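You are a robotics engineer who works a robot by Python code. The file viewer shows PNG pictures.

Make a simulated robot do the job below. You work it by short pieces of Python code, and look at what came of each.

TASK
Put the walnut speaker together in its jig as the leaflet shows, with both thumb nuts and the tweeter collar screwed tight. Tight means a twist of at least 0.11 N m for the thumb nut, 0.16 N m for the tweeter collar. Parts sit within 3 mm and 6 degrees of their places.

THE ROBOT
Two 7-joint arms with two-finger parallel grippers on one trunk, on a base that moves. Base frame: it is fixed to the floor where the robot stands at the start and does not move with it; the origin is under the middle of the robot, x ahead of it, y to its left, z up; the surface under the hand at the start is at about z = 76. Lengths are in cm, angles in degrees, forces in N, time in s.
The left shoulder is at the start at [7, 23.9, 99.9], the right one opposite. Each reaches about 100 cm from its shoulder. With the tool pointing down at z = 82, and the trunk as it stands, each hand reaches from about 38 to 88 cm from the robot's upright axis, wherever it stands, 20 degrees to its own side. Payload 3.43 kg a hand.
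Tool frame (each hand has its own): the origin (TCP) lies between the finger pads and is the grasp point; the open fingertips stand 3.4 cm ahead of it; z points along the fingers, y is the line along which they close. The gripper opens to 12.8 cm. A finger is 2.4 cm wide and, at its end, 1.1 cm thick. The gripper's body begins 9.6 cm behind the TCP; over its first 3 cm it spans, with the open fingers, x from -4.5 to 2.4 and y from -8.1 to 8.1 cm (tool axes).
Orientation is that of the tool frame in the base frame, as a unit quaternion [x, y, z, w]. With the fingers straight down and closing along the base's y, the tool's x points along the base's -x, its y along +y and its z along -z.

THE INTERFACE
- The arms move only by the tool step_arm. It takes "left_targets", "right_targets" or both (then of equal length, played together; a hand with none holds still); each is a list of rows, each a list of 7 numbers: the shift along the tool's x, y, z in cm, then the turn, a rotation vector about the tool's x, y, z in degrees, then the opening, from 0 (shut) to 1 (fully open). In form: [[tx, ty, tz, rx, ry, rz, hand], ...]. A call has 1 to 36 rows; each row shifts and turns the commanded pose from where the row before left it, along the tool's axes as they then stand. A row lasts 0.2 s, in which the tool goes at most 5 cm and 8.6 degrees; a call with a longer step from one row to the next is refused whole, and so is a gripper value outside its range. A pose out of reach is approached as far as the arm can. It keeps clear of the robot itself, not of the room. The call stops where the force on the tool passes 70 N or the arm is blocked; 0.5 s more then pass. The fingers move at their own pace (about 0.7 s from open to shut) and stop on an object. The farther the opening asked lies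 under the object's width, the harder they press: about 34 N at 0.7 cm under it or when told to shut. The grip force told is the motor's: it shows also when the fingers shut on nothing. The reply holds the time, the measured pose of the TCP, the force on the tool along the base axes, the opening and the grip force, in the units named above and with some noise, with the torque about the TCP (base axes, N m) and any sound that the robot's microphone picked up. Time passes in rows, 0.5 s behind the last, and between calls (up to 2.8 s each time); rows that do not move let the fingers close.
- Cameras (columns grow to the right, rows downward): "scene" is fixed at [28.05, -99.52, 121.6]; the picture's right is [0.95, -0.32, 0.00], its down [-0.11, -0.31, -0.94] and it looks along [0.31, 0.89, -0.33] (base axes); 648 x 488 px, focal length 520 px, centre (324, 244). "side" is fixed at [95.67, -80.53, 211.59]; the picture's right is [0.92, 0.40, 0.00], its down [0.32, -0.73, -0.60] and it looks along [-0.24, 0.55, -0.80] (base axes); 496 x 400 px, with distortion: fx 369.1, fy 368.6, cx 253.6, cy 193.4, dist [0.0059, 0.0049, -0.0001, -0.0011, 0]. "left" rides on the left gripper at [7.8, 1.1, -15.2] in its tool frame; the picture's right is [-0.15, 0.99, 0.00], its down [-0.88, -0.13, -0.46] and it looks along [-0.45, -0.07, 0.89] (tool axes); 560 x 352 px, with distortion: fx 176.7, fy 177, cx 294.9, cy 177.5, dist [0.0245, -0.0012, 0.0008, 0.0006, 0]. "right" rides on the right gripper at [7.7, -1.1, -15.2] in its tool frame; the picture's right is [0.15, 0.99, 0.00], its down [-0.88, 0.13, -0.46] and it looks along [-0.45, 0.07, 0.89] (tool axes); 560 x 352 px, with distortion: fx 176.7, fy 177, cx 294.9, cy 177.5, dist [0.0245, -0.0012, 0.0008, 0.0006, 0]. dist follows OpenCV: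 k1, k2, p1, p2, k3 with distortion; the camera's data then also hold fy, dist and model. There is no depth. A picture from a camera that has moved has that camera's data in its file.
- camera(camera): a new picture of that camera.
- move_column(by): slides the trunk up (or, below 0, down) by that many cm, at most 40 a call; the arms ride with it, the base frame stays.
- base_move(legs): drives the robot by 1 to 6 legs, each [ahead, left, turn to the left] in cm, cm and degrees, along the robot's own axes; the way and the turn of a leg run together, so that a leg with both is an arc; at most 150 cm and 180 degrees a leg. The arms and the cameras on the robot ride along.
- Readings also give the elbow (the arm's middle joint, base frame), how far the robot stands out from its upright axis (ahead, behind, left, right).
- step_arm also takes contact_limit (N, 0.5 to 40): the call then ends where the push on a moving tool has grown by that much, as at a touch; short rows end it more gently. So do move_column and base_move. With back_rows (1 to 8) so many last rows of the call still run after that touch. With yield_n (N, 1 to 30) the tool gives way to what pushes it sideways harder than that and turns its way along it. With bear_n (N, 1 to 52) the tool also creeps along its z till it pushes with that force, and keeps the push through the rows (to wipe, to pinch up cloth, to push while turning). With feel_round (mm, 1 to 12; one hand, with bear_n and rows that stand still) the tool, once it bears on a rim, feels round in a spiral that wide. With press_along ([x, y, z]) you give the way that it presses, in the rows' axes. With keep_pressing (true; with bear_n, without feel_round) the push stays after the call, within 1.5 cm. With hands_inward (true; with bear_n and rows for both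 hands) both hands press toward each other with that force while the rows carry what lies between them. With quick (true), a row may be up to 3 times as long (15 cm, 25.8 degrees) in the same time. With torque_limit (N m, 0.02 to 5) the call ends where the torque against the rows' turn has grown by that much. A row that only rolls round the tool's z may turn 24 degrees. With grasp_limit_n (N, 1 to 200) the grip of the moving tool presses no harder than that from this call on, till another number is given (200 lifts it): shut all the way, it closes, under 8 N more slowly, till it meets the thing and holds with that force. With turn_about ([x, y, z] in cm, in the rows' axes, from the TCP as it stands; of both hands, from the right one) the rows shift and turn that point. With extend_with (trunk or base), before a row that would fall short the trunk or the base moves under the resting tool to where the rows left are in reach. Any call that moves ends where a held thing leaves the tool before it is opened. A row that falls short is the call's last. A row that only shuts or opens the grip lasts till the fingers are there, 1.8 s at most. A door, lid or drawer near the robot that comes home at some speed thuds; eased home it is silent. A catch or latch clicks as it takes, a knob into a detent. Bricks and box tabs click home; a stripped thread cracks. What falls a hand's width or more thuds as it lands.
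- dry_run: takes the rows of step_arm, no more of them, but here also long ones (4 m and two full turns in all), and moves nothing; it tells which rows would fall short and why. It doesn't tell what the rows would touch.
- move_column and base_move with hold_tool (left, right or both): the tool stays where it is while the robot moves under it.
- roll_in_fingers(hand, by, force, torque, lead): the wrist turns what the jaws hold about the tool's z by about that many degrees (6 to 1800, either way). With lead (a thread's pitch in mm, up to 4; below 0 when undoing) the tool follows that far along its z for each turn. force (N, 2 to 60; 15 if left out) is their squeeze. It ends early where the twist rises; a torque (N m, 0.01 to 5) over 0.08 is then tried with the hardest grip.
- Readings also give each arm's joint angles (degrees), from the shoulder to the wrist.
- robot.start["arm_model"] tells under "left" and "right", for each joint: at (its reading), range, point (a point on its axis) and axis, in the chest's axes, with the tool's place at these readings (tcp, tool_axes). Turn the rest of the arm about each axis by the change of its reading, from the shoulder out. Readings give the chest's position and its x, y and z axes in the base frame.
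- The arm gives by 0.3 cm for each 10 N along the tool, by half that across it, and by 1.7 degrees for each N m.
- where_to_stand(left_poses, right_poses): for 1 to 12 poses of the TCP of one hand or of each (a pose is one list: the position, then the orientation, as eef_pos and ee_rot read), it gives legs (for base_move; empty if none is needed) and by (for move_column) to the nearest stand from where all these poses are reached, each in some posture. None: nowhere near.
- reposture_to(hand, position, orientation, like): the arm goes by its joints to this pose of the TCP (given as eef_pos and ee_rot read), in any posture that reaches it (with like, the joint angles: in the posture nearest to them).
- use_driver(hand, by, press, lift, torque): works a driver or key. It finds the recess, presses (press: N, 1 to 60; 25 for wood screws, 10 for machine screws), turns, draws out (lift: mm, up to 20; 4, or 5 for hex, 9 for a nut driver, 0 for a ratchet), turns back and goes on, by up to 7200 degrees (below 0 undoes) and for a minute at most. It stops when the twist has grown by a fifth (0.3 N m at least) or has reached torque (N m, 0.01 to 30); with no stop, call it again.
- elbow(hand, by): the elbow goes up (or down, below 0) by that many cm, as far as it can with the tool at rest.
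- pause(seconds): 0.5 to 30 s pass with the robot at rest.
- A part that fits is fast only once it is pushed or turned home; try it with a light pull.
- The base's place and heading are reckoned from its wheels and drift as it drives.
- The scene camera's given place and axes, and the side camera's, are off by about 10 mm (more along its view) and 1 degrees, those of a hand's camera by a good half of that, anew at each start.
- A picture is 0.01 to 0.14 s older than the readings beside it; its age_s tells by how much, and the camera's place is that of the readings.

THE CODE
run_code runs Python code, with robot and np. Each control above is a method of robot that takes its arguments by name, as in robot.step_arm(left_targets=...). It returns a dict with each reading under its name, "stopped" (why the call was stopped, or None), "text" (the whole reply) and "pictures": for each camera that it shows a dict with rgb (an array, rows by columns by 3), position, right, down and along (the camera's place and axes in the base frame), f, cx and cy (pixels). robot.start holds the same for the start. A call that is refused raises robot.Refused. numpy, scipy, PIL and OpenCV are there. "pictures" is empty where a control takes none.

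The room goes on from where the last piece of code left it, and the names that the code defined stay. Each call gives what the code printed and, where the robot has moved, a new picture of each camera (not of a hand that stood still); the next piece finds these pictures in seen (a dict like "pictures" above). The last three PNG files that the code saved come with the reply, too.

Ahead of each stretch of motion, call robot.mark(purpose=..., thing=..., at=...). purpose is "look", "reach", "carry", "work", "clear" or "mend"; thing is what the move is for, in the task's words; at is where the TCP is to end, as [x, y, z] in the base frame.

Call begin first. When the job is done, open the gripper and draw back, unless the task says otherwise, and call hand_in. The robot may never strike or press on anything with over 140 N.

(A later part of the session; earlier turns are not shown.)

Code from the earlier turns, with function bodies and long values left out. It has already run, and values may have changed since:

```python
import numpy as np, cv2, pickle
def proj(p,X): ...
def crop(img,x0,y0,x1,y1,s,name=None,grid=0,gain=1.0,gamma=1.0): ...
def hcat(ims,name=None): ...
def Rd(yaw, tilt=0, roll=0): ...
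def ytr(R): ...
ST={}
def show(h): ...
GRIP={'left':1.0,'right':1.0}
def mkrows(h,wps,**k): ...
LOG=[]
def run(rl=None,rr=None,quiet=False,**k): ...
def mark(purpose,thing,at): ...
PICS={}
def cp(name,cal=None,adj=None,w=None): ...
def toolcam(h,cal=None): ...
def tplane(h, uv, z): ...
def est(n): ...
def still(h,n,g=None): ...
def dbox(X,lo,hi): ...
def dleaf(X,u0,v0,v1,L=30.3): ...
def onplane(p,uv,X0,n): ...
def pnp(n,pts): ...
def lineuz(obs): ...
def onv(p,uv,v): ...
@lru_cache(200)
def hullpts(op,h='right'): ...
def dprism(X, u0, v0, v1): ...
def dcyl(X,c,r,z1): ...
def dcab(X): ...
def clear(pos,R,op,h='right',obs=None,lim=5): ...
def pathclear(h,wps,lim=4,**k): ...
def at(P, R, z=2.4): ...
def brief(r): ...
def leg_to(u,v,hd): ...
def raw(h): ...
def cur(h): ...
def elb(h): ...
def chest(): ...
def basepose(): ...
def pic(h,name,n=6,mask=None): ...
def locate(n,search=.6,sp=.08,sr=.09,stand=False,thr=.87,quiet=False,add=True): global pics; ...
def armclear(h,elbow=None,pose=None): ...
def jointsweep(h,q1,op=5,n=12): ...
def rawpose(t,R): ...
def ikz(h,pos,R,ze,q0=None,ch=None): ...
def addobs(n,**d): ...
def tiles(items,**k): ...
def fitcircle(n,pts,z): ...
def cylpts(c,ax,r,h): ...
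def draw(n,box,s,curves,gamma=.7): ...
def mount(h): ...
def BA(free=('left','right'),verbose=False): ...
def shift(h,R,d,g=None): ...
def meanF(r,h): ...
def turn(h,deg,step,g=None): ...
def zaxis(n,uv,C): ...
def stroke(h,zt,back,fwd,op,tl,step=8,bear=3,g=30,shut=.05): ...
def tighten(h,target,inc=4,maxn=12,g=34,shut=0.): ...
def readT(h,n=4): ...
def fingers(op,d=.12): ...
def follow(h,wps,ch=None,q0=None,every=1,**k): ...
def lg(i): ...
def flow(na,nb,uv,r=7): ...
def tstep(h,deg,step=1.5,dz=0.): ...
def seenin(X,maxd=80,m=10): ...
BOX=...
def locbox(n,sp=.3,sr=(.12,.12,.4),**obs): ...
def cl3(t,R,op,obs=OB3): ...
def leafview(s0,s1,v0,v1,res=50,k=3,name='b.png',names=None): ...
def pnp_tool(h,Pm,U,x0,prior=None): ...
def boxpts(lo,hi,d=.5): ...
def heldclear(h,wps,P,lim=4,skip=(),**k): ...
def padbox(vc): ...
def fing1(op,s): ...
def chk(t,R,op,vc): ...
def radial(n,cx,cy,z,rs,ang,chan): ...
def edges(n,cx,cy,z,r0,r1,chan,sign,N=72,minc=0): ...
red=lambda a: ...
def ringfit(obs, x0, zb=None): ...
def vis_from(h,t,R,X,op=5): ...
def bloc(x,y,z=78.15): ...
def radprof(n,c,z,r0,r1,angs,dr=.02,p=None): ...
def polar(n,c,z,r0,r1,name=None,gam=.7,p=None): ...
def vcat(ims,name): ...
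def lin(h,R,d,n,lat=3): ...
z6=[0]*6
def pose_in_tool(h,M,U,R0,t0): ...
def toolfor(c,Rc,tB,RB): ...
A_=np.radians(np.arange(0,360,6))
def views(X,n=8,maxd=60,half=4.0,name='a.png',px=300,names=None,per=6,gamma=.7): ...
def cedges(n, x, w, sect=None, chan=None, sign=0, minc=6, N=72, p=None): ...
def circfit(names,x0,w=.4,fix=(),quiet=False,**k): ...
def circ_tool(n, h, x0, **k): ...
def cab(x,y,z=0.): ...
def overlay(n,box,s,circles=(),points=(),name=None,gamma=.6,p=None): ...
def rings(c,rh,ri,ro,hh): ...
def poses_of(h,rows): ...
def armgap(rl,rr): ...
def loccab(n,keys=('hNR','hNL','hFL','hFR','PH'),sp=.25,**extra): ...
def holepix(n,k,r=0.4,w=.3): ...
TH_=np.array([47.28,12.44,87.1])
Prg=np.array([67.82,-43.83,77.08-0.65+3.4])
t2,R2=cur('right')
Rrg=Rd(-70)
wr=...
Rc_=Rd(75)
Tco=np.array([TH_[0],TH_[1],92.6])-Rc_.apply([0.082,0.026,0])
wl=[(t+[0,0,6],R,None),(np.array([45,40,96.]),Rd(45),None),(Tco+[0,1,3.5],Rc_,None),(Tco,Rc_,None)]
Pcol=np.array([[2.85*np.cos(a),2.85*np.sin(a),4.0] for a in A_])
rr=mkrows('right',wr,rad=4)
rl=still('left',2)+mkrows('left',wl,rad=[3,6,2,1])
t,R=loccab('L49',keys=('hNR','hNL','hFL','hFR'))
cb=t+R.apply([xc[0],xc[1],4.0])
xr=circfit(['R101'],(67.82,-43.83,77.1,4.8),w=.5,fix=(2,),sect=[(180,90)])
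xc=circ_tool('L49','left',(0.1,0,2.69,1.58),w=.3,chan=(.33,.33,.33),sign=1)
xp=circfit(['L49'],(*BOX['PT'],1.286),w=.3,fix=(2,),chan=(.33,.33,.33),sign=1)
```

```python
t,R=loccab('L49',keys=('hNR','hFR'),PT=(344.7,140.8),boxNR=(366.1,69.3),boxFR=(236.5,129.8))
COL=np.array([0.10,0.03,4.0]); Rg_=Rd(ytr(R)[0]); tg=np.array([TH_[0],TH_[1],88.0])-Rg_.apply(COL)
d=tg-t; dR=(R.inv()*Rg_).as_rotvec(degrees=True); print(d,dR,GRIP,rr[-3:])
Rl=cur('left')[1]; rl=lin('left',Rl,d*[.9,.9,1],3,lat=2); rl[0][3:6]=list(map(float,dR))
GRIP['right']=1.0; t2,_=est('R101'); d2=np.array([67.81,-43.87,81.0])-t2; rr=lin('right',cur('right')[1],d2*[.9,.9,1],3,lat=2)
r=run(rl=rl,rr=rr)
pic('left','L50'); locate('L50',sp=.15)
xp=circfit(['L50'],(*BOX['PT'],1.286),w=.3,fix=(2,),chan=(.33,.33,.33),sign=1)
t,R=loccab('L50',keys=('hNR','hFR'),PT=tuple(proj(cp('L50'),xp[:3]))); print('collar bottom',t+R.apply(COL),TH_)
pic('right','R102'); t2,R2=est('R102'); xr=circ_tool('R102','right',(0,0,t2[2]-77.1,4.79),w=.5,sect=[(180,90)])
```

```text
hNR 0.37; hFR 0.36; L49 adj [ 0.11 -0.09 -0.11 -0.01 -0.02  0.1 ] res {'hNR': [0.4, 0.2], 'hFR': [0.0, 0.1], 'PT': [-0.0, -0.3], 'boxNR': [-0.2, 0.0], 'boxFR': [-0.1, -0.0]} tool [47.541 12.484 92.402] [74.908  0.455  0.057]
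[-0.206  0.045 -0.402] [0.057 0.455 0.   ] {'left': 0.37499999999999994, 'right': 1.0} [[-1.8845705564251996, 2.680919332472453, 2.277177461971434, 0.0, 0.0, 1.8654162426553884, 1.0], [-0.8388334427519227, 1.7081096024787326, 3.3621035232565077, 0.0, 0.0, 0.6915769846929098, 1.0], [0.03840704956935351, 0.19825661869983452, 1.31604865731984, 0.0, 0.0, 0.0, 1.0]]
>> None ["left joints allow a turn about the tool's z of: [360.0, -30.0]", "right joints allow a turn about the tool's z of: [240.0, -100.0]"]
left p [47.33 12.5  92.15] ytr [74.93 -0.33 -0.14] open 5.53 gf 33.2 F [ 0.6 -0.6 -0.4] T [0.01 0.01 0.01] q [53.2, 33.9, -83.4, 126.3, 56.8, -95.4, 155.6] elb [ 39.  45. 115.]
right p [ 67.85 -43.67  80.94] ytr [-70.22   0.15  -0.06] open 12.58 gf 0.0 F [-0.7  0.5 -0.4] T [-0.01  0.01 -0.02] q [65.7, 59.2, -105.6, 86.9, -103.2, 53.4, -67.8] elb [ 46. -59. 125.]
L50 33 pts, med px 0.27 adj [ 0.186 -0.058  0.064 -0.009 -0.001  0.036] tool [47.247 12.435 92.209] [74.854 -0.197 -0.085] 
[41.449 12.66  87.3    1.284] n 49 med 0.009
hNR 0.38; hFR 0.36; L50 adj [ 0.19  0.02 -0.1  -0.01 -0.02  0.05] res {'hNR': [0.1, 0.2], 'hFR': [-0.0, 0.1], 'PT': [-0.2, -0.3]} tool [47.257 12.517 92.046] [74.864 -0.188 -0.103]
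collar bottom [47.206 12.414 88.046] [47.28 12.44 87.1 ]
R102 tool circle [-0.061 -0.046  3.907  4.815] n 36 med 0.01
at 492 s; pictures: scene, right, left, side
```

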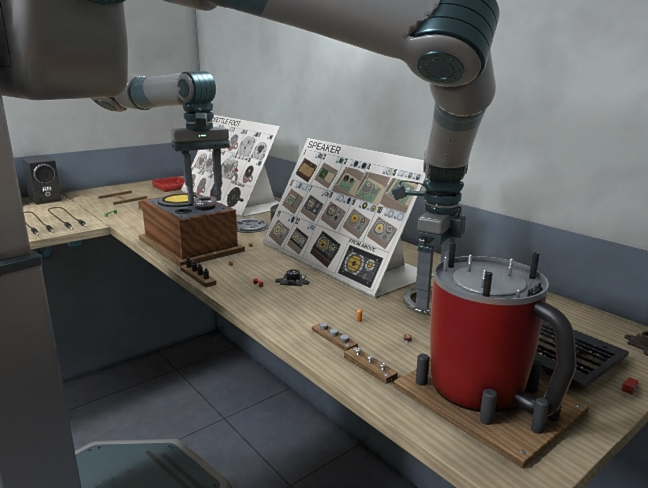

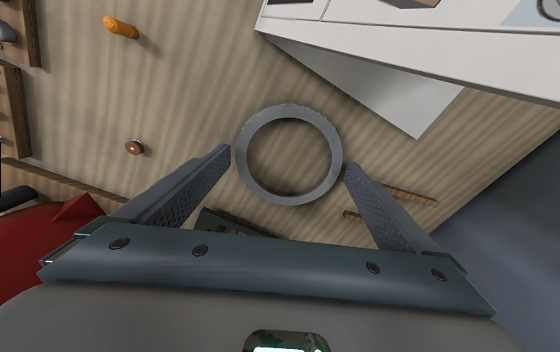

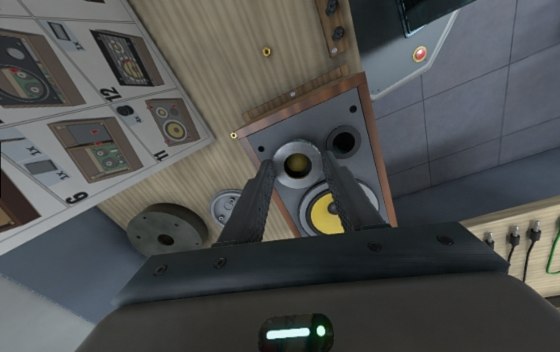

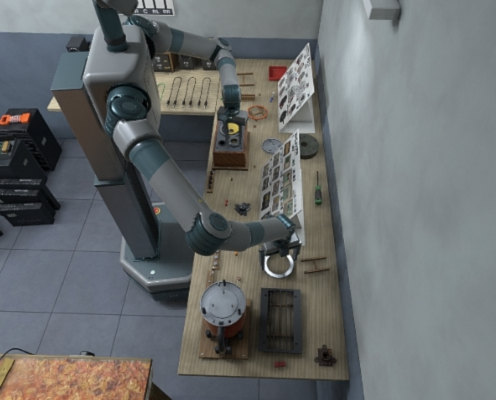

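```python
mark('work','tweeter collar',[47.33,12.5,91.0])
R=cur('left')[1]
r=run(rl=[shift('left',R,np.array([0.06,0.02,0]))]+still('left',4),bear_n=4); print([l for l in r['text'].split('\n') if 'heard' in l or 'mean' in l])
def locL(n):
    pic('left',n); locate(n,sp=.15,quiet=True)
    try:
        xp=circfit([n],(*BOX['PT'],1.286),w=.3,fix=(2,),chan=(.33,.33,.33),sign=1,quiet=True); ex=dict(PT=tuple(proj(cp(n),xp[:3]))) if abs(xp[3]-1.28)<.04 else {}
    except Exception as e: ex={}
    return loccab(n,keys=('hNR','hNL','hFL','hFR'),**ex)
t,R=locL('L51'); xc=circ_tool('L51','left',(0.1,0,2.69,1.58),w=.3,chan=(.33,.33,.33),sign=1,minc=2); print('collar top',t+R.apply(xc[:3]),TH_)
crop(PICS['L51']['rgb'],250,115,345,200,9,'a.png',gamma=.6)
```

```text
>> None ["left joints allow a turn about the tool's z of: [360.0, -30.0]"]
left p [47.28 12.59 91.48] ytr [74.93 -0.33 -0.14] open 5.53 gf 33.5 F [-0.7  0.1 -0.7] T [0.01 0.01 0.03] q [52.7, 33.9, -83.7, 125.6, 56.1, -94.9, 155.2] elb [ 39.  45. 114.]
['left_mean force: [0.17, -0.07, -0.21]', 'right_mean force: [-0.01, 0.12, 0.23]']
hNR 0.37; hNL 0.48; hFR 0.37; L51 adj [ 0.11  0.1  -0.07 -0.04 -0.03 -0.08] res {'hNR': [0.3, 0.1], 'hNL': [-0.2, -0.1], 'hFR': [-0.1, 0.4], 'PT': [-0.1, -0.4]} tool [47.33  12.541 91.356] [74.693 -0.218 -0.163]
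L51 tool circle [0.109 0.036 2.69  1.564] n 72 med 0.011
collar top [47.271 12.434 88.667] [47.28 12.44 87.1 ]
at 494 s; pictures: scene, left, side, a.png
```

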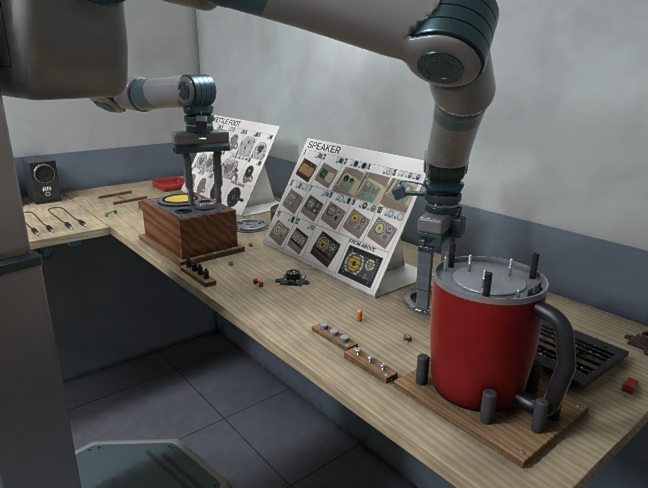

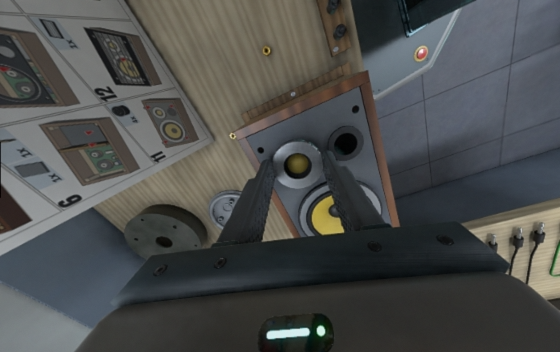

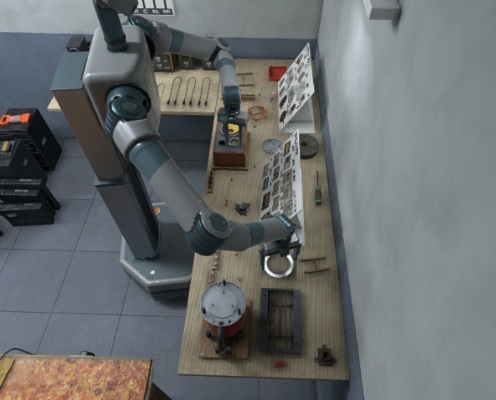

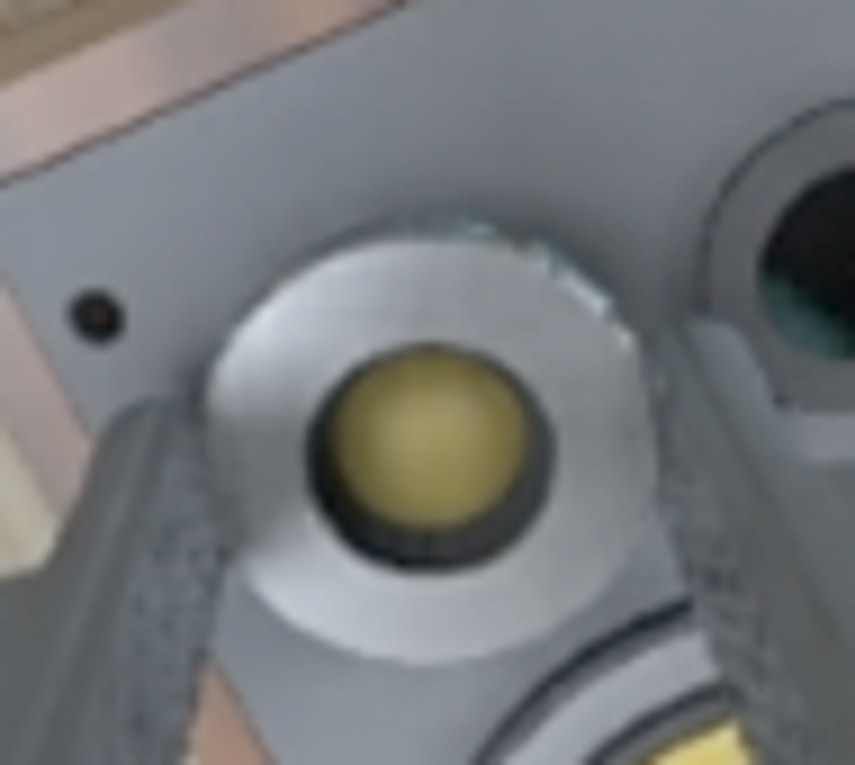

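```python
r=run(rl=still('left',3),bear_n=4); print([l for l in r['text'].split('\n') if 'heard' in l or 'mean' in l])
z0=cur('left')[0][2]; j0=ST['left_joint angles'][6]
r=run(rl=turn('left',144,8),bear_n=4,torque_limit=0.12,turn_about=[0.1,0.03,0]); print([l for l in r['text'].split('\n') if 'heard' in l or 'mean' in l])
print('dz',cur('left')[0][2]-z0,'turned',j0-ST['left_joint angles'][6])
t,R=locL('L52'); xc=circ_tool('L52','left',(0.1,0,2.69,1.58),w=.3,chan=(.33,.33,.33),sign=1,minc=2); print('collar top',t+R.apply(xc[:3]),TH_)
crop(PICS['L52']['rgb'],250,115,345,200,9,'a.png',gamma=.6)
```

```text
>> None ["left joints allow a turn about the tool's z of: [360.0, -30.0]"]
left p [47.28 12.59 91.48] ytr [74.93 -0.25 -0.07] open 5.47 gf 33.2 F [-2.3  0.5  4.6] T [0.01 0.04 0.02] q [52.7, 33.9, -83.7, 125.5, 56.2, -94.9, 155.1] elb [ 39.  45. 114.]
['left_mean force: [-1.0, 0.33, 4.23]', 'right_mean force: [0.07, 0.04, -0.13]']
>> None ["left joints allow a turn about the tool's z of: [210.0, -170.0]"]
left p [47.33 12.47 91.35] ytr [-69.09   0.2   -0.16] open 5.47 gf 32.7 F [1.  3.  5.1] T [0.03 0.13 0.06] q [70.8, 32.4, -105.9, 125.5, 61.1, -78.9, 20.9] elb [ 44.  45. 123.]
[]
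dz -0.13000000000000966 turned 134.2
hNR 0.36; hFL 0.38; hFR 0.35; L52 adj [ 0.02  0.05 -0.09  0.01  0.    0.02] res {'hNR': [-0.0, 0.1], 'hFL': [0.0, 0.0], 'hFR': [-0.0, -0.1], 'PT': [0.0, -0.0]} tool [47.302 12.351 91.383] [-69.149   0.346  -0.21 ]
L52 tool circle [0.104 0.021 2.69  1.568] n 72 med 0.009
collar top [47.281 12.437 88.692] [47.28 12.44 87.1 ]
at 499 s; pictures: scene, left, side, a.png
```

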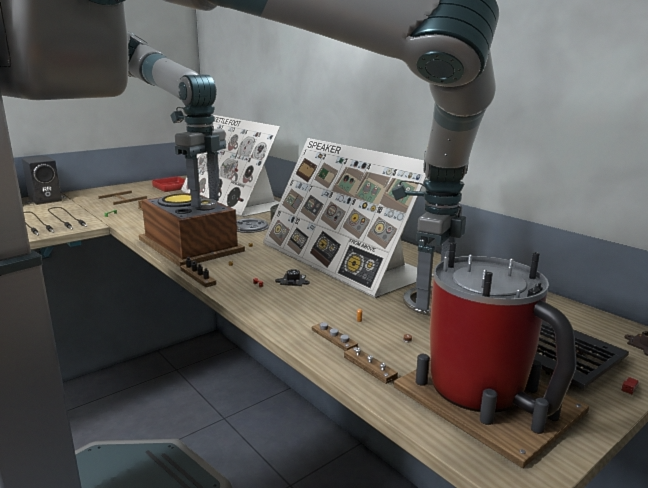

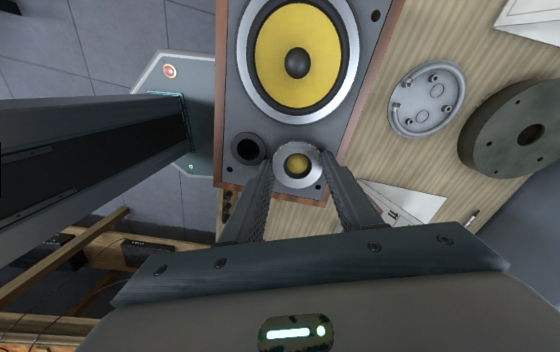

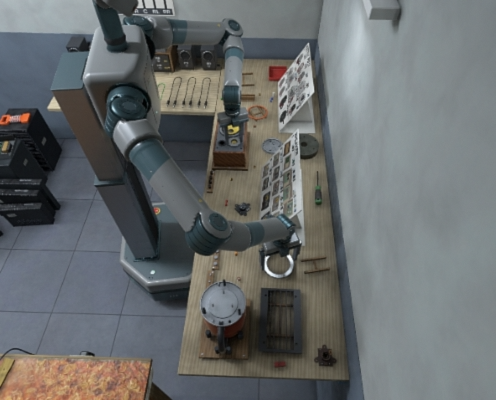

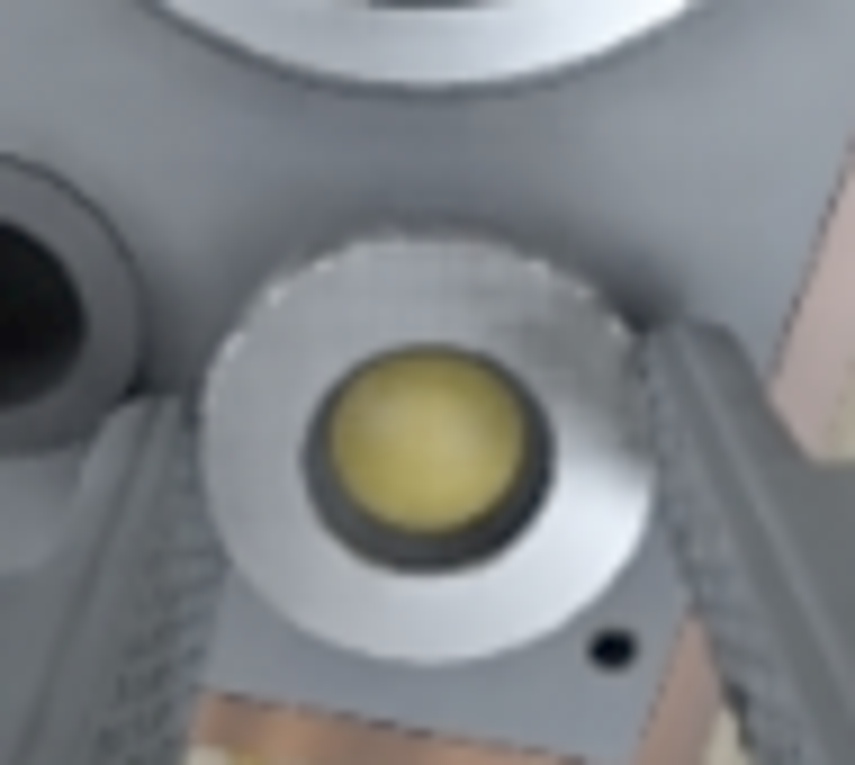

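```python
def domez(n):
    x=circ_tool(n,'left',(0.1,0.03,3.5,1.17),w=.3,sect=[(0,110)],chan=(1,1,-2),sign=-1,minc=2); return x
domez('L51'); domez('L52')
z0=cur('left')[0][2]; y0=ytr(cur('left')[1])[0]
r=run(rl=turn('left',192,8),bear_n=4,torque_limit=0.12,turn_about=[0.1,0.03,0]); print([l for l in r['text'].split('\n') if 'heard' in l or 'mean' in l])
print('dz',cur('left')[0][2]-z0,'turned',(y0-ytr(cur('left')[1])[0])%360)
t,R=locL('L53'); xc=circ_tool('L53','left',(0.1,0,2.69,1.58),w=.3,chan=(.33,.33,.33),sign=1,minc=2); print('collar top',t+R.apply(xc[:3]),TH_); domez('L53')
crop(PICS['L53']['rgb'],250,115,345,200,9,'a.png',gamma=.6)
```

```text
L51 tool circle [0.086 0.049 3.5   1.174] n 44 med 0.009
L52 tool circle [0.079 0.002 3.5   1.196] n 44 med 0.009
>> None ["left joints allow a turn about the tool's z of: [20.0, -360.0]"]
left p [47.37 12.42 91.36] ytr [99.12 -0.14 -0.21] open 5.48 gf 32.2 F [ 0.1 -0.4  2.7] T [-0.04 -0.11  0.04] q [95.2, 18.4, -138.1, 125.7, 62.4, -50.4, -153.6] elb [ 51.  37. 138.]
[]
dz 0.010000000000005116 turned 191.79310824675701
hNR 0.37; hFR 0.37; L53 adj [ 0.06 -0.05 -0.13 -0.01 -0.01  0.03] res {'hNR': [-0.0, -0.0], 'hFR': [0.0, 0.0]} tool [47.282 12.528 91.303] [99.041 -0.011 -0.263]
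L53 tool circle [0.096 0.028 2.69  1.569] n 72 med 0.01
collar top [47.281 12.43  88.613] [47.28 12.44 87.1 ]
L53 tool circle [0.009 0.032 3.5   1.205] n 44 med 0.01
at 504 s; pictures: scene, left, side, a.png
```

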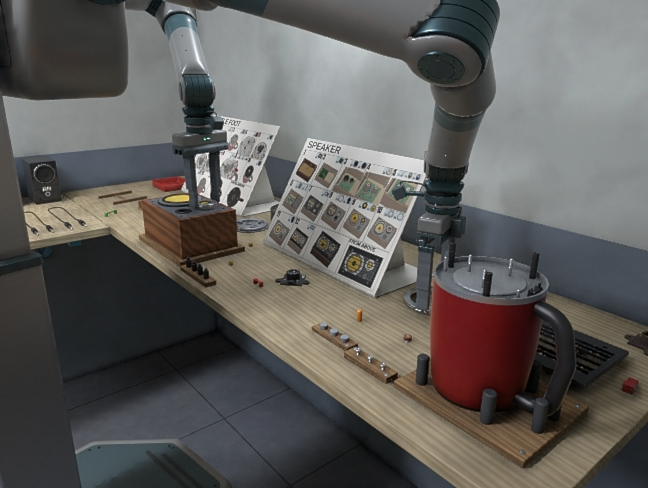

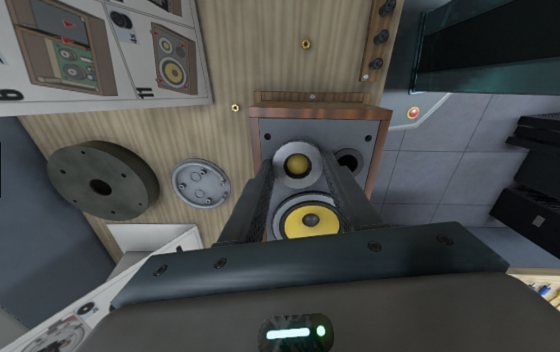

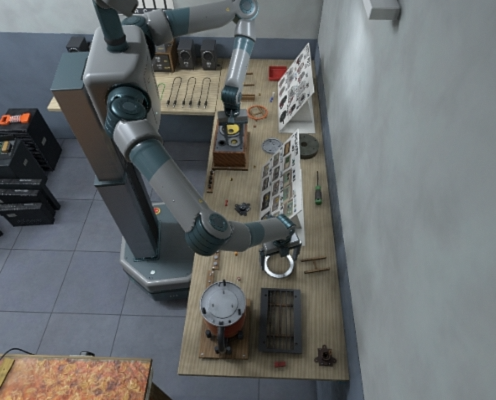

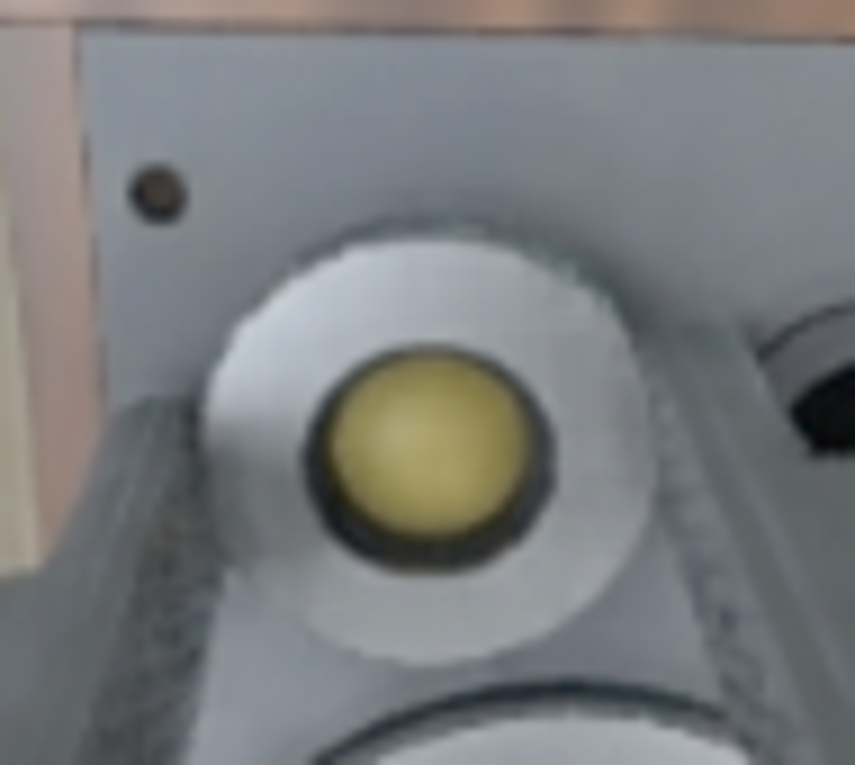

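```python
op=6.35/12.8
rl=[[0,0,-0.1,0,0,0,GRIP['left']],z6+[op],[0.1,0.0,-0.3,0,0,0,op]]+turn('left',-336,22.4,op)+still('left',1,op)
Rr=cur('right')[1]
rr=[[-0.04,-0.03,0.1,0,0,0,1.0]]+[[0,0,0.2,0,0,0,1.0]]*5+[[0,0,0.1,0,0,0,1.0]]
r=run(rl=rl,rr=rr)
t,R=locL('L54'); xc=circfit(['L54'],(TH_[0],TH_[1],88.58,1.57),w=.3,fix=(2,),chan=(.33,.33,.33),sign=1,minc=2); print('tool',t,'collar in tool',R.inv().apply(xc[:3]-t))
pic('right','R103'); t2,R2=est('R103'); print(t2)
for zz in (2.6,2.8): xr=circ_tool('R103','right',(0,0,zz,4.79),w=.5,sect=[(180,90)])
hcat([crop(PICS['L54']['rgb'],250,115,345,200,8,gamma=.6),crop(PICS['R103']['rgb'],220,95,360,215,6,gamma=.7)],'a.png')
```

```text
>> None ["left joints allow a turn about the tool's z of: [360.0, -30.0]", "right joints allow a turn about the tool's z of: [240.0, -100.0]"]
left p [47.19 12.51 91.69] ytr [75.   -0.15  0.17] open 6.36 gf 0.0 F [ 0.  -0.2  0.5] T [-0.03  0.03 -0.03] q [44.3, 32.2, -73.1, 125.7, 53.1, -102.7, 150.3] elb [ 36.  44. 110.]
right p [ 67.83 -43.63  79.65] ytr [-70.22   0.15  -0.06] open 12.58 gf 0.1 F [-0.8 -0.9 -0.1] T [0.01 0.01 0.  ] q [64.5, 58.3, -105.6, 85.1, -103.1, 52.2, -68.4] elb [ 46. -58. 125.]
hNR 0.37; hFR 0.36; L54 adj [ 0.1   0.01 -0.03 -0.01 -0.01  0.1 ] res {'hNR': [0.2, 0.2], 'hFR': [-0.0, 0.2], 'PT': [-0.2, -0.4]} tool [47.219 12.473 91.553] [75.004 -0.048  0.236]
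[47.268 12.417 88.58   1.562] n 72 med 0.009
tool [47.219 12.473 91.553] collar in tool [ 0.039 -0.074  2.972]
[ 67.893 -43.841  79.698]
R103 tool circle [ 0.034 -0.075  2.6    4.801] n 36 med 0.009
R103 tool circle [-0.049 -0.071  2.8    4.852] n 36 med 0.008
at 508 s; pictures: scene, right, left, side, a.png
```

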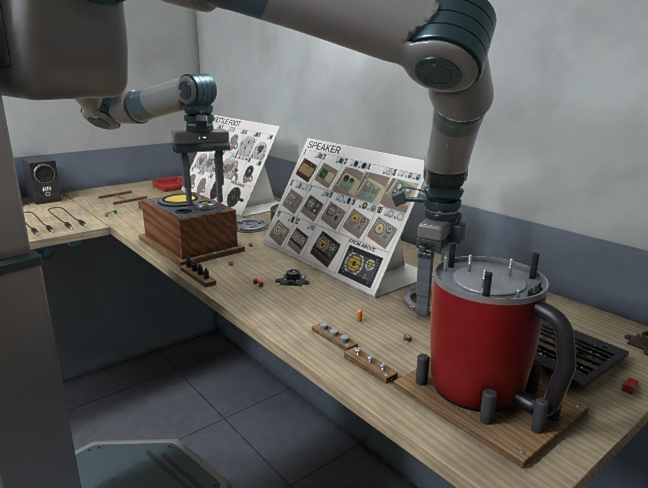

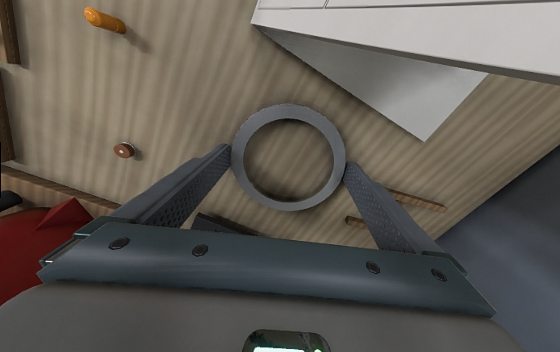

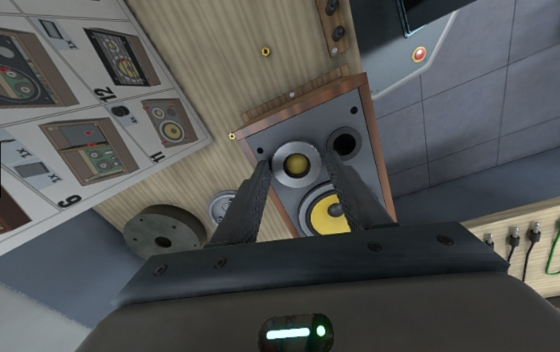

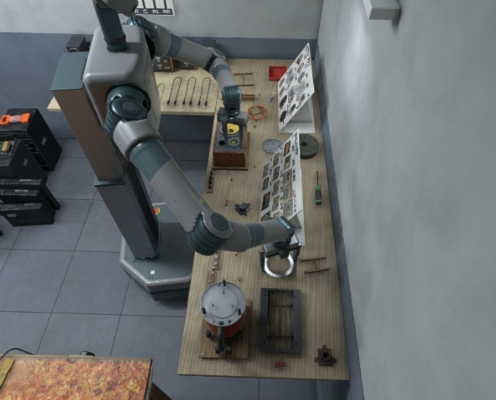

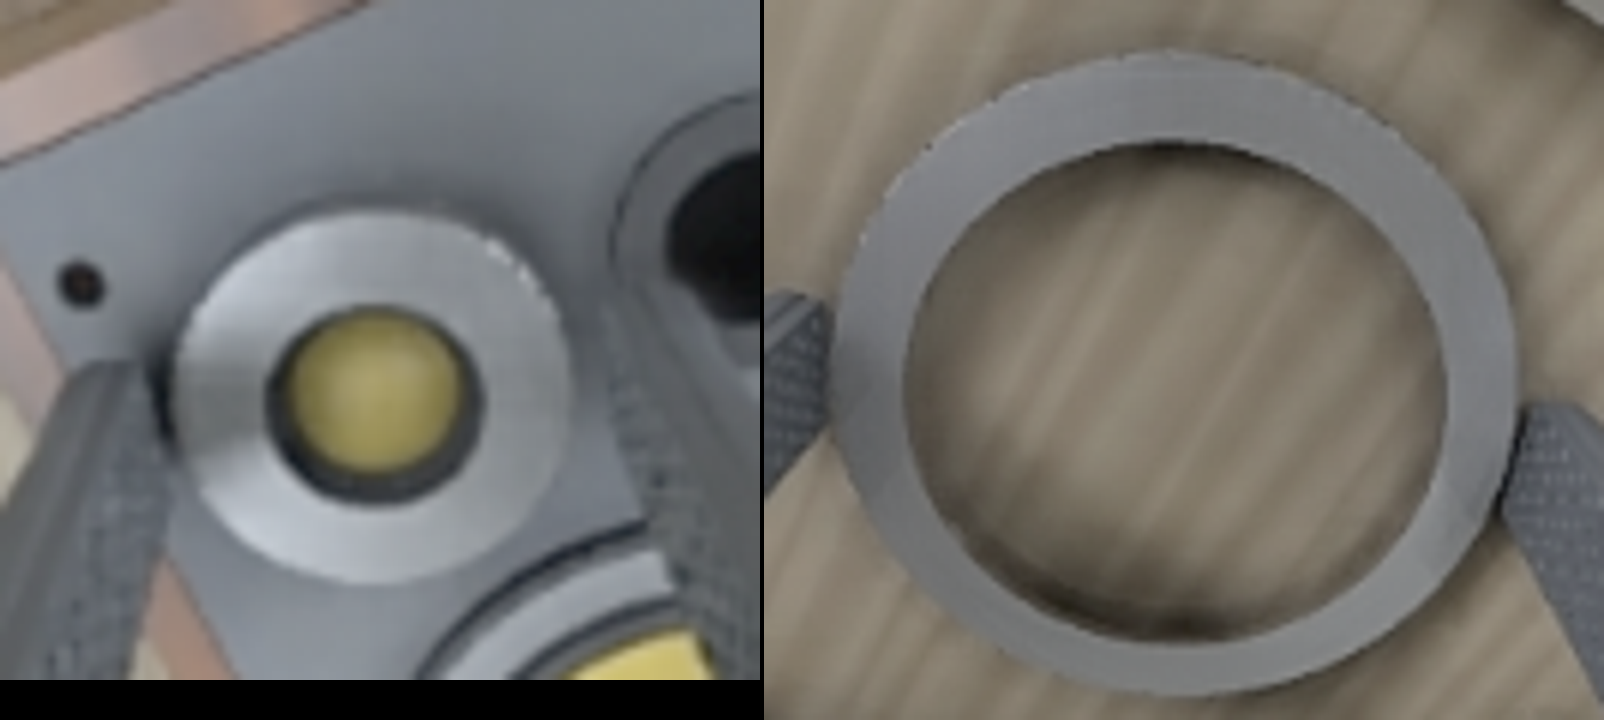

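```python
prev=False
for i,l in enumerate(LOG):
    d=dict(x.split(': ',1) for x in l.split('\n') if ': ' in x)
    try: tz=(eval(d['left_torque'])[2],eval(d['right_torque'])[2])
    except: continue
    big=max(map(abs,tz))>0.065
    if big or prev: print(i,d['clock'],tz,eval(d['left_joint angles'])[6],eval(d['right_joint angles'])[6],[k+': '+v[:90] for k,v in d.items() if k.startswith('stop')])
    prev=big
```

```text
53 196.1 (-0.01, -0.07) -65.9 41.2 ['stopped in row 21 (right hand): the torque grew by the amount asked; the commanded pose is now the measured one']
54 196.7 (0.02, 0.06) -65.9 41.0 []
55 197.7 (-0.02, 0.1) -65.9 44.9 []
56 198.6 (-0.01, 0.04) -65.9 48.8 []
57 199.5 (0.0, 0.09) -65.8 52.9 []
58 200.3 (-0.01, 0.14) -65.8 56.6 []
59 201.4 (0.0, 0.13) -65.9 60.7 []
60 202.6 (0.0, 0.13) -65.9 64.6 []
61 203.4 (-0.05, 0.13) -65.9 68.1 []
62 204.4 (0.01, 0.13) -65.9 72.2 []
63 205.3 (0.02, 0.17) -65.8 76.2 []
64 207.1 (-0.02, 0.16) -65.8 88.1 []
65 212.0 (-0.03, 0.01) -65.8 24.4 []
82 242.0 (0.08, -0.01) -65.6 22.4 ['stopped in row 10 (right hand): the force on the tool changed by as much as was asked; the commanded pose now lies on the ']
83 246.6 (-0.05, 0.04) -66.1 -75.3 []
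106 306.8 (0.02, 0.07) -66.1 25.7 []
107 308.4 (0.0, 0.15) -66.0 35.3 []
108 309.4 (-0.01, 0.18) -66.0 39.7 []
109 316.9 (-0.04, 0.02) 73.9 -37.1 []
134 389.3 (-0.01, -0.09) 11.2 -49.7 []
135 391.1 (0.01, -0.01) 11.2 -48.9 []
147 426.2 (-0.13, 0.01) 96.8 -67.3 []
148 427.6 (0.01, 0.02) 98.6 -67.3 []
at 508 s; pictures: none, as the robot has not moved
```

```python
r=run(rl=[[0.03,-0.07,0.15,0,0,0,op],z6+[4.8/12.8],z6+[4.8/12.8]],rr=[z6+[1.0],z6+[11.1/12.8],z6+[11.1/12.8]],grasp_limit_n=22)
pic('right','R104'); xr=circ_tool('R104','right',(0,0,2.58,4.79),w=.5,sect=[(180,90)])
pic('left','L55'); xc=circ_tool('L55','left',(0.0,0,2.82,1.57),w=.3,chan=(.33,.33,.33),sign=1,minc=2); domez('L55')
```

```text
>> None ["left joints allow a turn about the tool's z of: [360.0, -30.0]", "right joints allow a turn about the tool's z of: [240.0, -100.0]"]
left p [47.28 12.47 91.45] ytr [74.93 -0.15  0.17] open 5.56 gf 19.7 F [-1.1  0.3 -1. ] T [-0.01 -0.02  0.01] q [44.2, 32.2, -73.2, 125.5, 52.8, -102.4, 150.1] elb [ 36.  44. 110.]
right p [ 67.83 -43.59  79.66] ytr [-70.22   0.09  -0.21] open 12.02 gf 19.8 F [-0.4  0.4 -0.2] T [0.   0.01 0.02] q [64.5, 58.2, -105.6, 85.0, -102.9, 52.2, -68.6] elb [ 46. -58. 125.]
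R104 tool circle [0.037 0.014 2.58  4.809] n 36 med 0.01
L55 tool circle [-0.01   0.033  2.82   1.566] n 72 med 0.009
L55 tool circle [-0.04   0.054  3.5    1.182] n 44 med 0.01
at 510 s; pictures: scene, right, left, side
```

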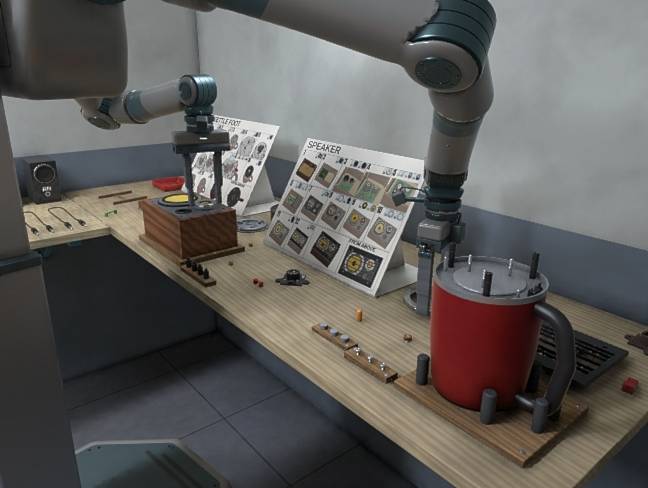

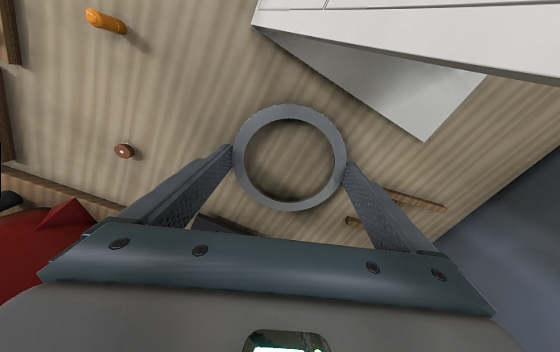

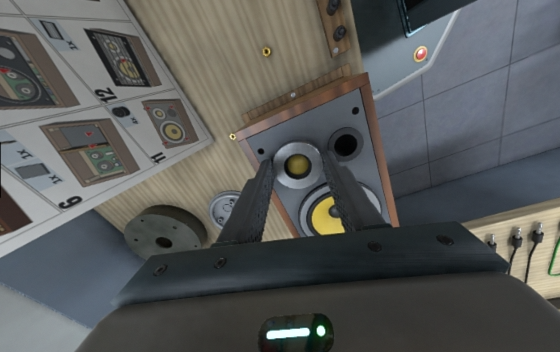

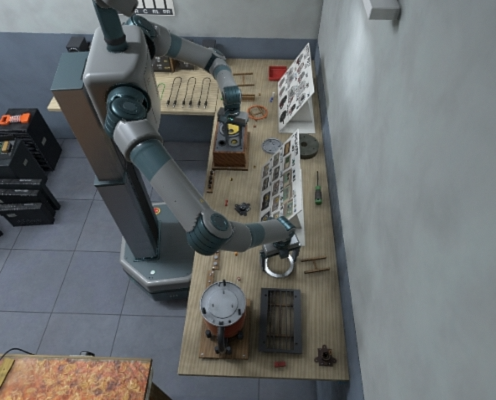

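```python
z0=cur('left')[0][2]; y0=ytr(cur('left')[1])[0]
r=run(rl=turn('left',324,9),bear_n=3,torque_limit=0.12); print([l for l in r['text'].split('\n') if 'heard' in l or 'mean' in l])
print('dz',cur('left')[0][2]-z0,'turned',(y0-ytr(cur('left')[1])[0])%360,'Tz',ST['left_torque'])
t,R=locL('L56'); xc=circ_tool('L56','left',(0.0,0,2.82,1.57),w=.3,chan=(.33,.33,.33),sign=1,minc=2); print('collar top',t+R.apply(xc[:3]),TH_); domez('L56')
crop(PICS['L56']['rgb'],250,115,345,200,9,'a.png',gamma=.6)
```

```text
>> None ["left joints allow a turn about the tool's z of: [30.0, -360.0]"]
left p [47.36 12.42 91.28] ytr [110.91  -0.47  -0.08] open 5.56 gf 19.9 F [ 2.7 -0.8  5.2] T [-0.   -0.03  0.01] q [87.6, 25.0, -127.6, 125.7, 62.6, -60.7, -148.3] elb [ 49.  41. 133.]
[]
dz -0.1700000000000017 turned 324.018473068786 Tz [0.01, -0.03, 0.01]
hNR 0.38; hFR 0.36; L56 adj [ 0.07 -0.    0.05  0.   -0.    0.  ] res {'hNR': [0.0, 0.0], 'hFR': [-0.0, 0.0]} tool [47.285 12.433 91.266] [110.885  -0.341  -0.18 ]
L56 tool circle [0.001 0.024 2.82  1.565] n 72 med 0.01
collar top [47.277 12.411 88.446] [47.28 12.44 87.1 ]
L56 tool circle [-0.128  0.036  3.5    1.203] n 44 med 0.01
at 517 s; pictures: scene, left, side, a.png
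```

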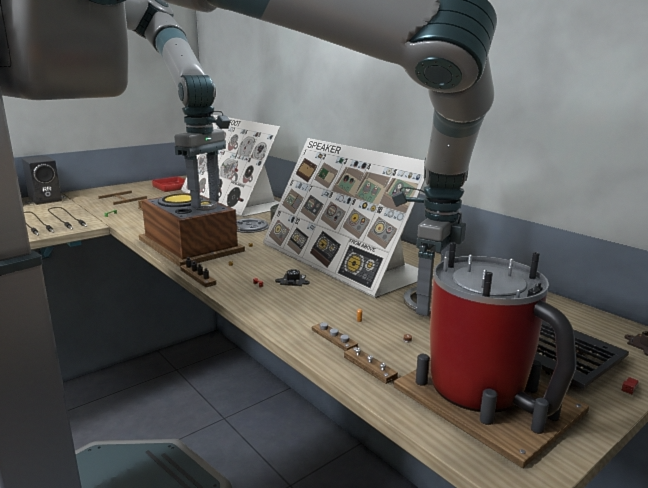

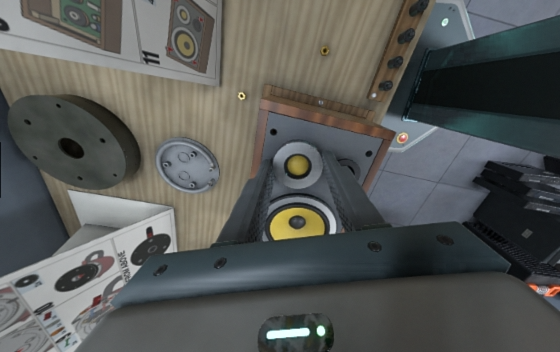

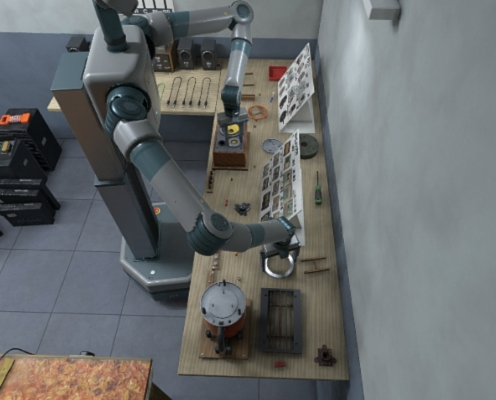

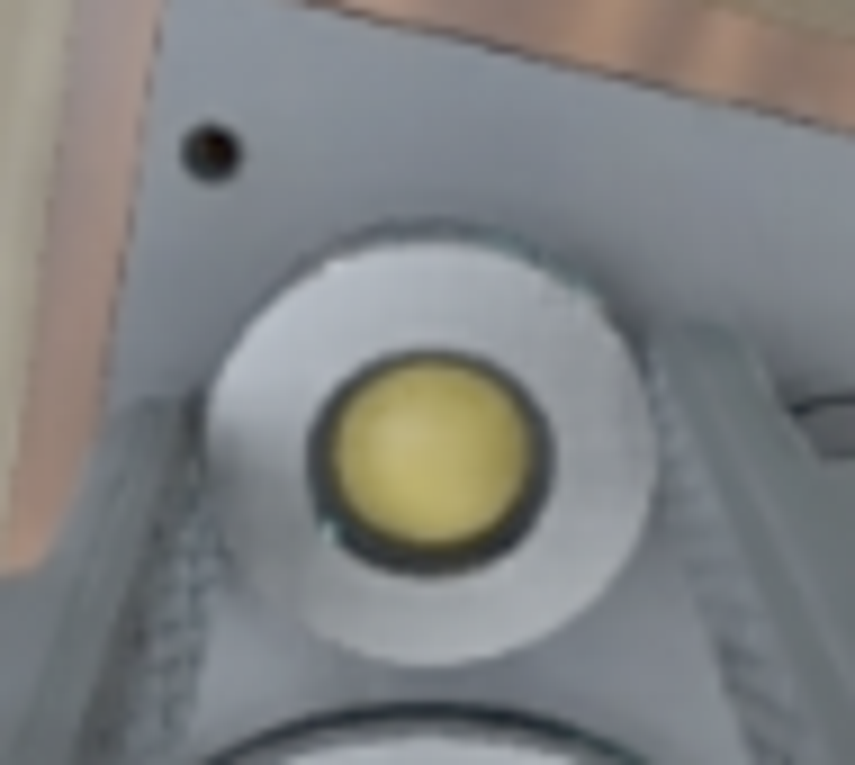

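```python
rl=[[0,0,-0.1,0,0,0,GRIP['left']],z6+[op],[0.0,0.0,-0.3,0,0,0,op]]+turn('left',-324,23.2,op)+still('left',1,op)
t2,R2=cur('right')
wr=[(t2+[0,0,3],R2,None),(t2+[-2,-1,10],R2,None),(np.array([55,-42,94.]),Rd(-72),None),(np.array([52,-22,95.]),Rd(-80),None)]
Pring=np.array([[6.1*np.cos(a),6.1*np.sin(a),z] for a in A_ for z in (2.6,3.7)])
print(pathclear('right',wr,rad=3),heldclear('right',wr,Pring,rad=3)); follow('right',wr,rad=3,every=4)
rr=still('right',2)+mkrows('right',wr,rad=3,v=3.5); print(len(rl),len(rr),armgap(rl,rr))
```

```text
{'table': (0.9, 'finger', [68.0, -44.0, 80.0]), 'leafS': (3.6, 'body', [68.0, -44.0, 83.0])} {'table': (0.6, [68.0, -44.0, 80.0]), 'leafS': (2.5, [65.0, -44.0, 90.0])}
0 [ 68. -44.  81.] [  66.   59. -105.   86. -103.   54.  -68.] e0.0 [ 46. -59. 125.] {'leafS': 7.1}
4 [ 60. -43.  92.] [  73.   73. -104.  113. -108.   65.  -56.] e0.0 [ 39. -65. 131.] {}
8 [ 53. -31.  95.] [  72.   64. -103.  130. -115.   74.  -25.] e0.0 [ 44. -62. 129.] {}
11 [ 52. -22.  95.] [  71.   51. -101.  132. -117.   79.   -8.] e0.0 [ 50. -55. 126.] {}
18 16 (np.float64(13.0), 17, 18)
at 517 s; pictures: none, as the robot has not moved
```

```python
r=run(rl=rl,rr=rr)
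t,R=locL('L57'); xc=circfit(['L57'],(TH_[0],TH_[1],88.42,1.565),w=.3,fix=(2,),chan=(.33,.33,.33),sign=1,minc=2); print('tool',t,'collar in tool',R.inv().apply(xc[:3]-t))
pic('right','R105'); locate('R105',sp=.15); xr=circ_tool('R105','right',(0,0,2.58,4.79),w=.3,sect=[(180,90)])
```

```text
>> None ["left joints allow a turn about the tool's z of: [360.0, -30.0]", "right joints allow a turn about the tool's z of: [190.0, -180.0]"]
left p [47.31 12.45 91.64] ytr [75.16 -0.09 -0.08] open 6.37 gf 0.0 F [-0.4  0.1 -0.2] T [0.04 0.04 0.01] q [40.4, 31.0, -68.2, 125.8, 51.0, -106.1, 147.8] elb [ 35.  43. 108.]
right p [ 51.88 -22.21  94.74] ytr [-79.96   0.04   0.16] open 12.02 gf 19.7 F [-0.4  0.1 -0.9] T [-0.   -0.03  0.  ] q [71.6, 52.1, -102.0, 132.7, -117.1, 78.9, -7.4] elb [ 50. -55. 126.]
hNR 0.37; hFR 0.37; L57 adj [-0.05  0.07 -0.08 -0.    0.    0.08] res {'hNR': [0.2, 0.2], 'hFR': [0.0, 0.1], 'PT': [-0.2, -0.3]} tool [47.317 12.474 91.556] [75.192 -0.023 -0.099]
[47.278 12.42  88.42   1.567] n 72 med 0.01
tool [47.317 12.474 91.556] collar in tool [0.061 0.029 3.136]
R105 32 pts, med px 0.29 adj [ 0.038 -0.046 -0.042 -0.043 -0.006  0.027] tool [ 52.027 -22.237  94.843] [-79.903   0.235   0.143] 
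R105 tool circle [0.203 0.014 2.58  4.691] n 36 med 0.012
at 521 s; pictures: scene, right, left, side
```

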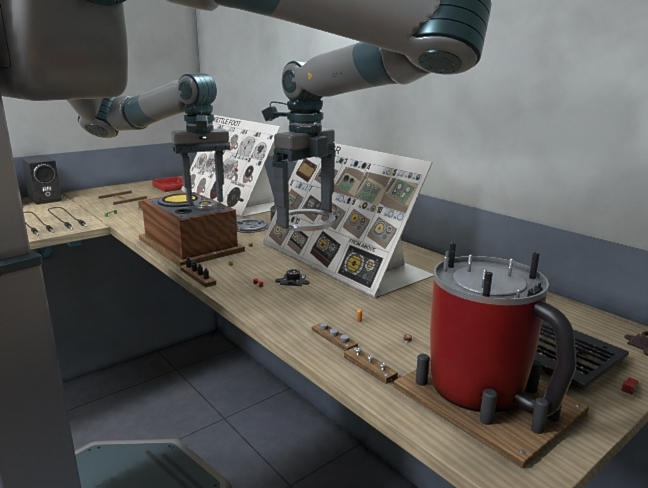

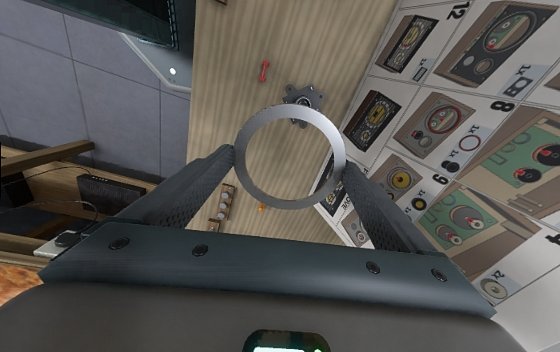

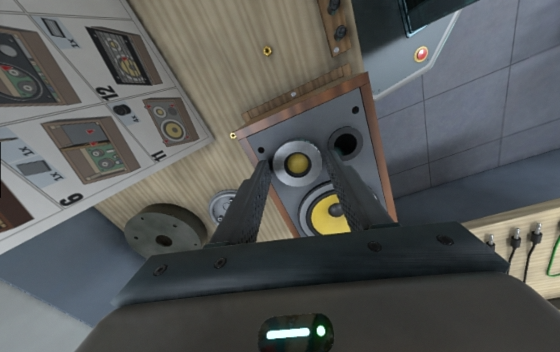

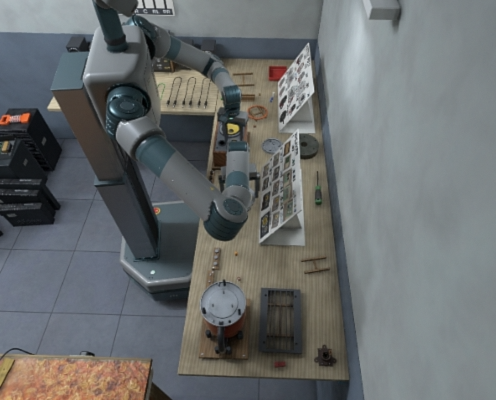

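```python
r=run(rl=[[0.05,0.0,0.28,0,0,0,op],z6+[4.8/12.8],z6+[4.8/12.8]],quiet=True); show('left')
z0=cur('left')[0][2]; y0=ytr(cur('left')[1])[0]
r=run(rl=turn('left',288,8),bear_n=3,torque_limit=0.12); print([l for l in r['text'].split('\n') if 'heard' in l or 'mean' in l])
print('dz',cur('left')[0][2]-z0,'turned',(y0-ytr(cur('left')[1])[0])%360,'Tz',ST['left_torque'])
t,R=locL('L58'); xc=circ_tool('L58','left',(0.0,0,2.84,1.57),w=.3,chan=(.33,.33,.33),sign=1,minc=2); print('collar top',t+R.apply(xc[:3]),TH_); domez('L58')
prc=dict(toolcam('right')); prc['rgb']=PICS['R105']['rgb']
hcat([crop(PICS['L58']['rgb'],250,115,345,200,8,gamma=.6),overlay('R105',(220,95,360,215),7,[(0.037,0.014,2.58,4.81),(0.037,0.014,2.58,6.05)],p=prc)],'a.png')
```

```text
left p [47.3  12.42 91.52] ytr [75.16  0.08 -0.09] open 5.46 gf 19.6 F [2.2 1.3 2.4] T [ 0.03 -0.04 -0.06] q [40.9, 31.1, -69.3, 125.6, 50.9, -105.5, 148.2] elb [ 35.  43. 109.]
>> stopped in row 8 (left hand): the torque grew by the amount asked; the commanded pose is now the measured one ["left joints allow a turn about the tool's z of: [310.0, -70.0]", 'stopped in row 8 (left hand): the torque grew by the amount asked; the commanded pose is now the measured one']
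left p [47.22 12.51 91.38] ytr [29.89  0.1  -0.05] open 5.44 gf 19.8 F [ 0.3 -0.3  0.5] T [ 0.02 -0.01 -0.04] q [47.5, 32.8, -77.4, 125.7, 53.9, -99.8, 107.4] elb [ 37.  44. 111.]
[]
dz -0.14000000000000057 turned 45.27555293958375 Tz [0.02, 0.0, -0.04]
hNR 0.37; hNL 0.36; hFR 0.35; L58 adj [ 0.13 -0.15  0.   -0.05 -0.03 -0.28] res {'hNR': [0.6, 0.4], 'hNL': [-0.0, -0.3], 'hFR': [-1.3, 0.1], 'PT': [0.0, -0.2]} tool [47.261 12.32  91.413] [29.538  0.215 -0.069]
L58 tool circle [0.011 0.027 2.84  1.557] n 72 med 0.01
collar top [47.249 12.34  88.573] [47.28 12.44 87.1 ]
L58 tool circle [-0.078  0.036  3.5    1.169] n 44 med 0.008
at 524 s; pictures: scene, left, side, a.png
```

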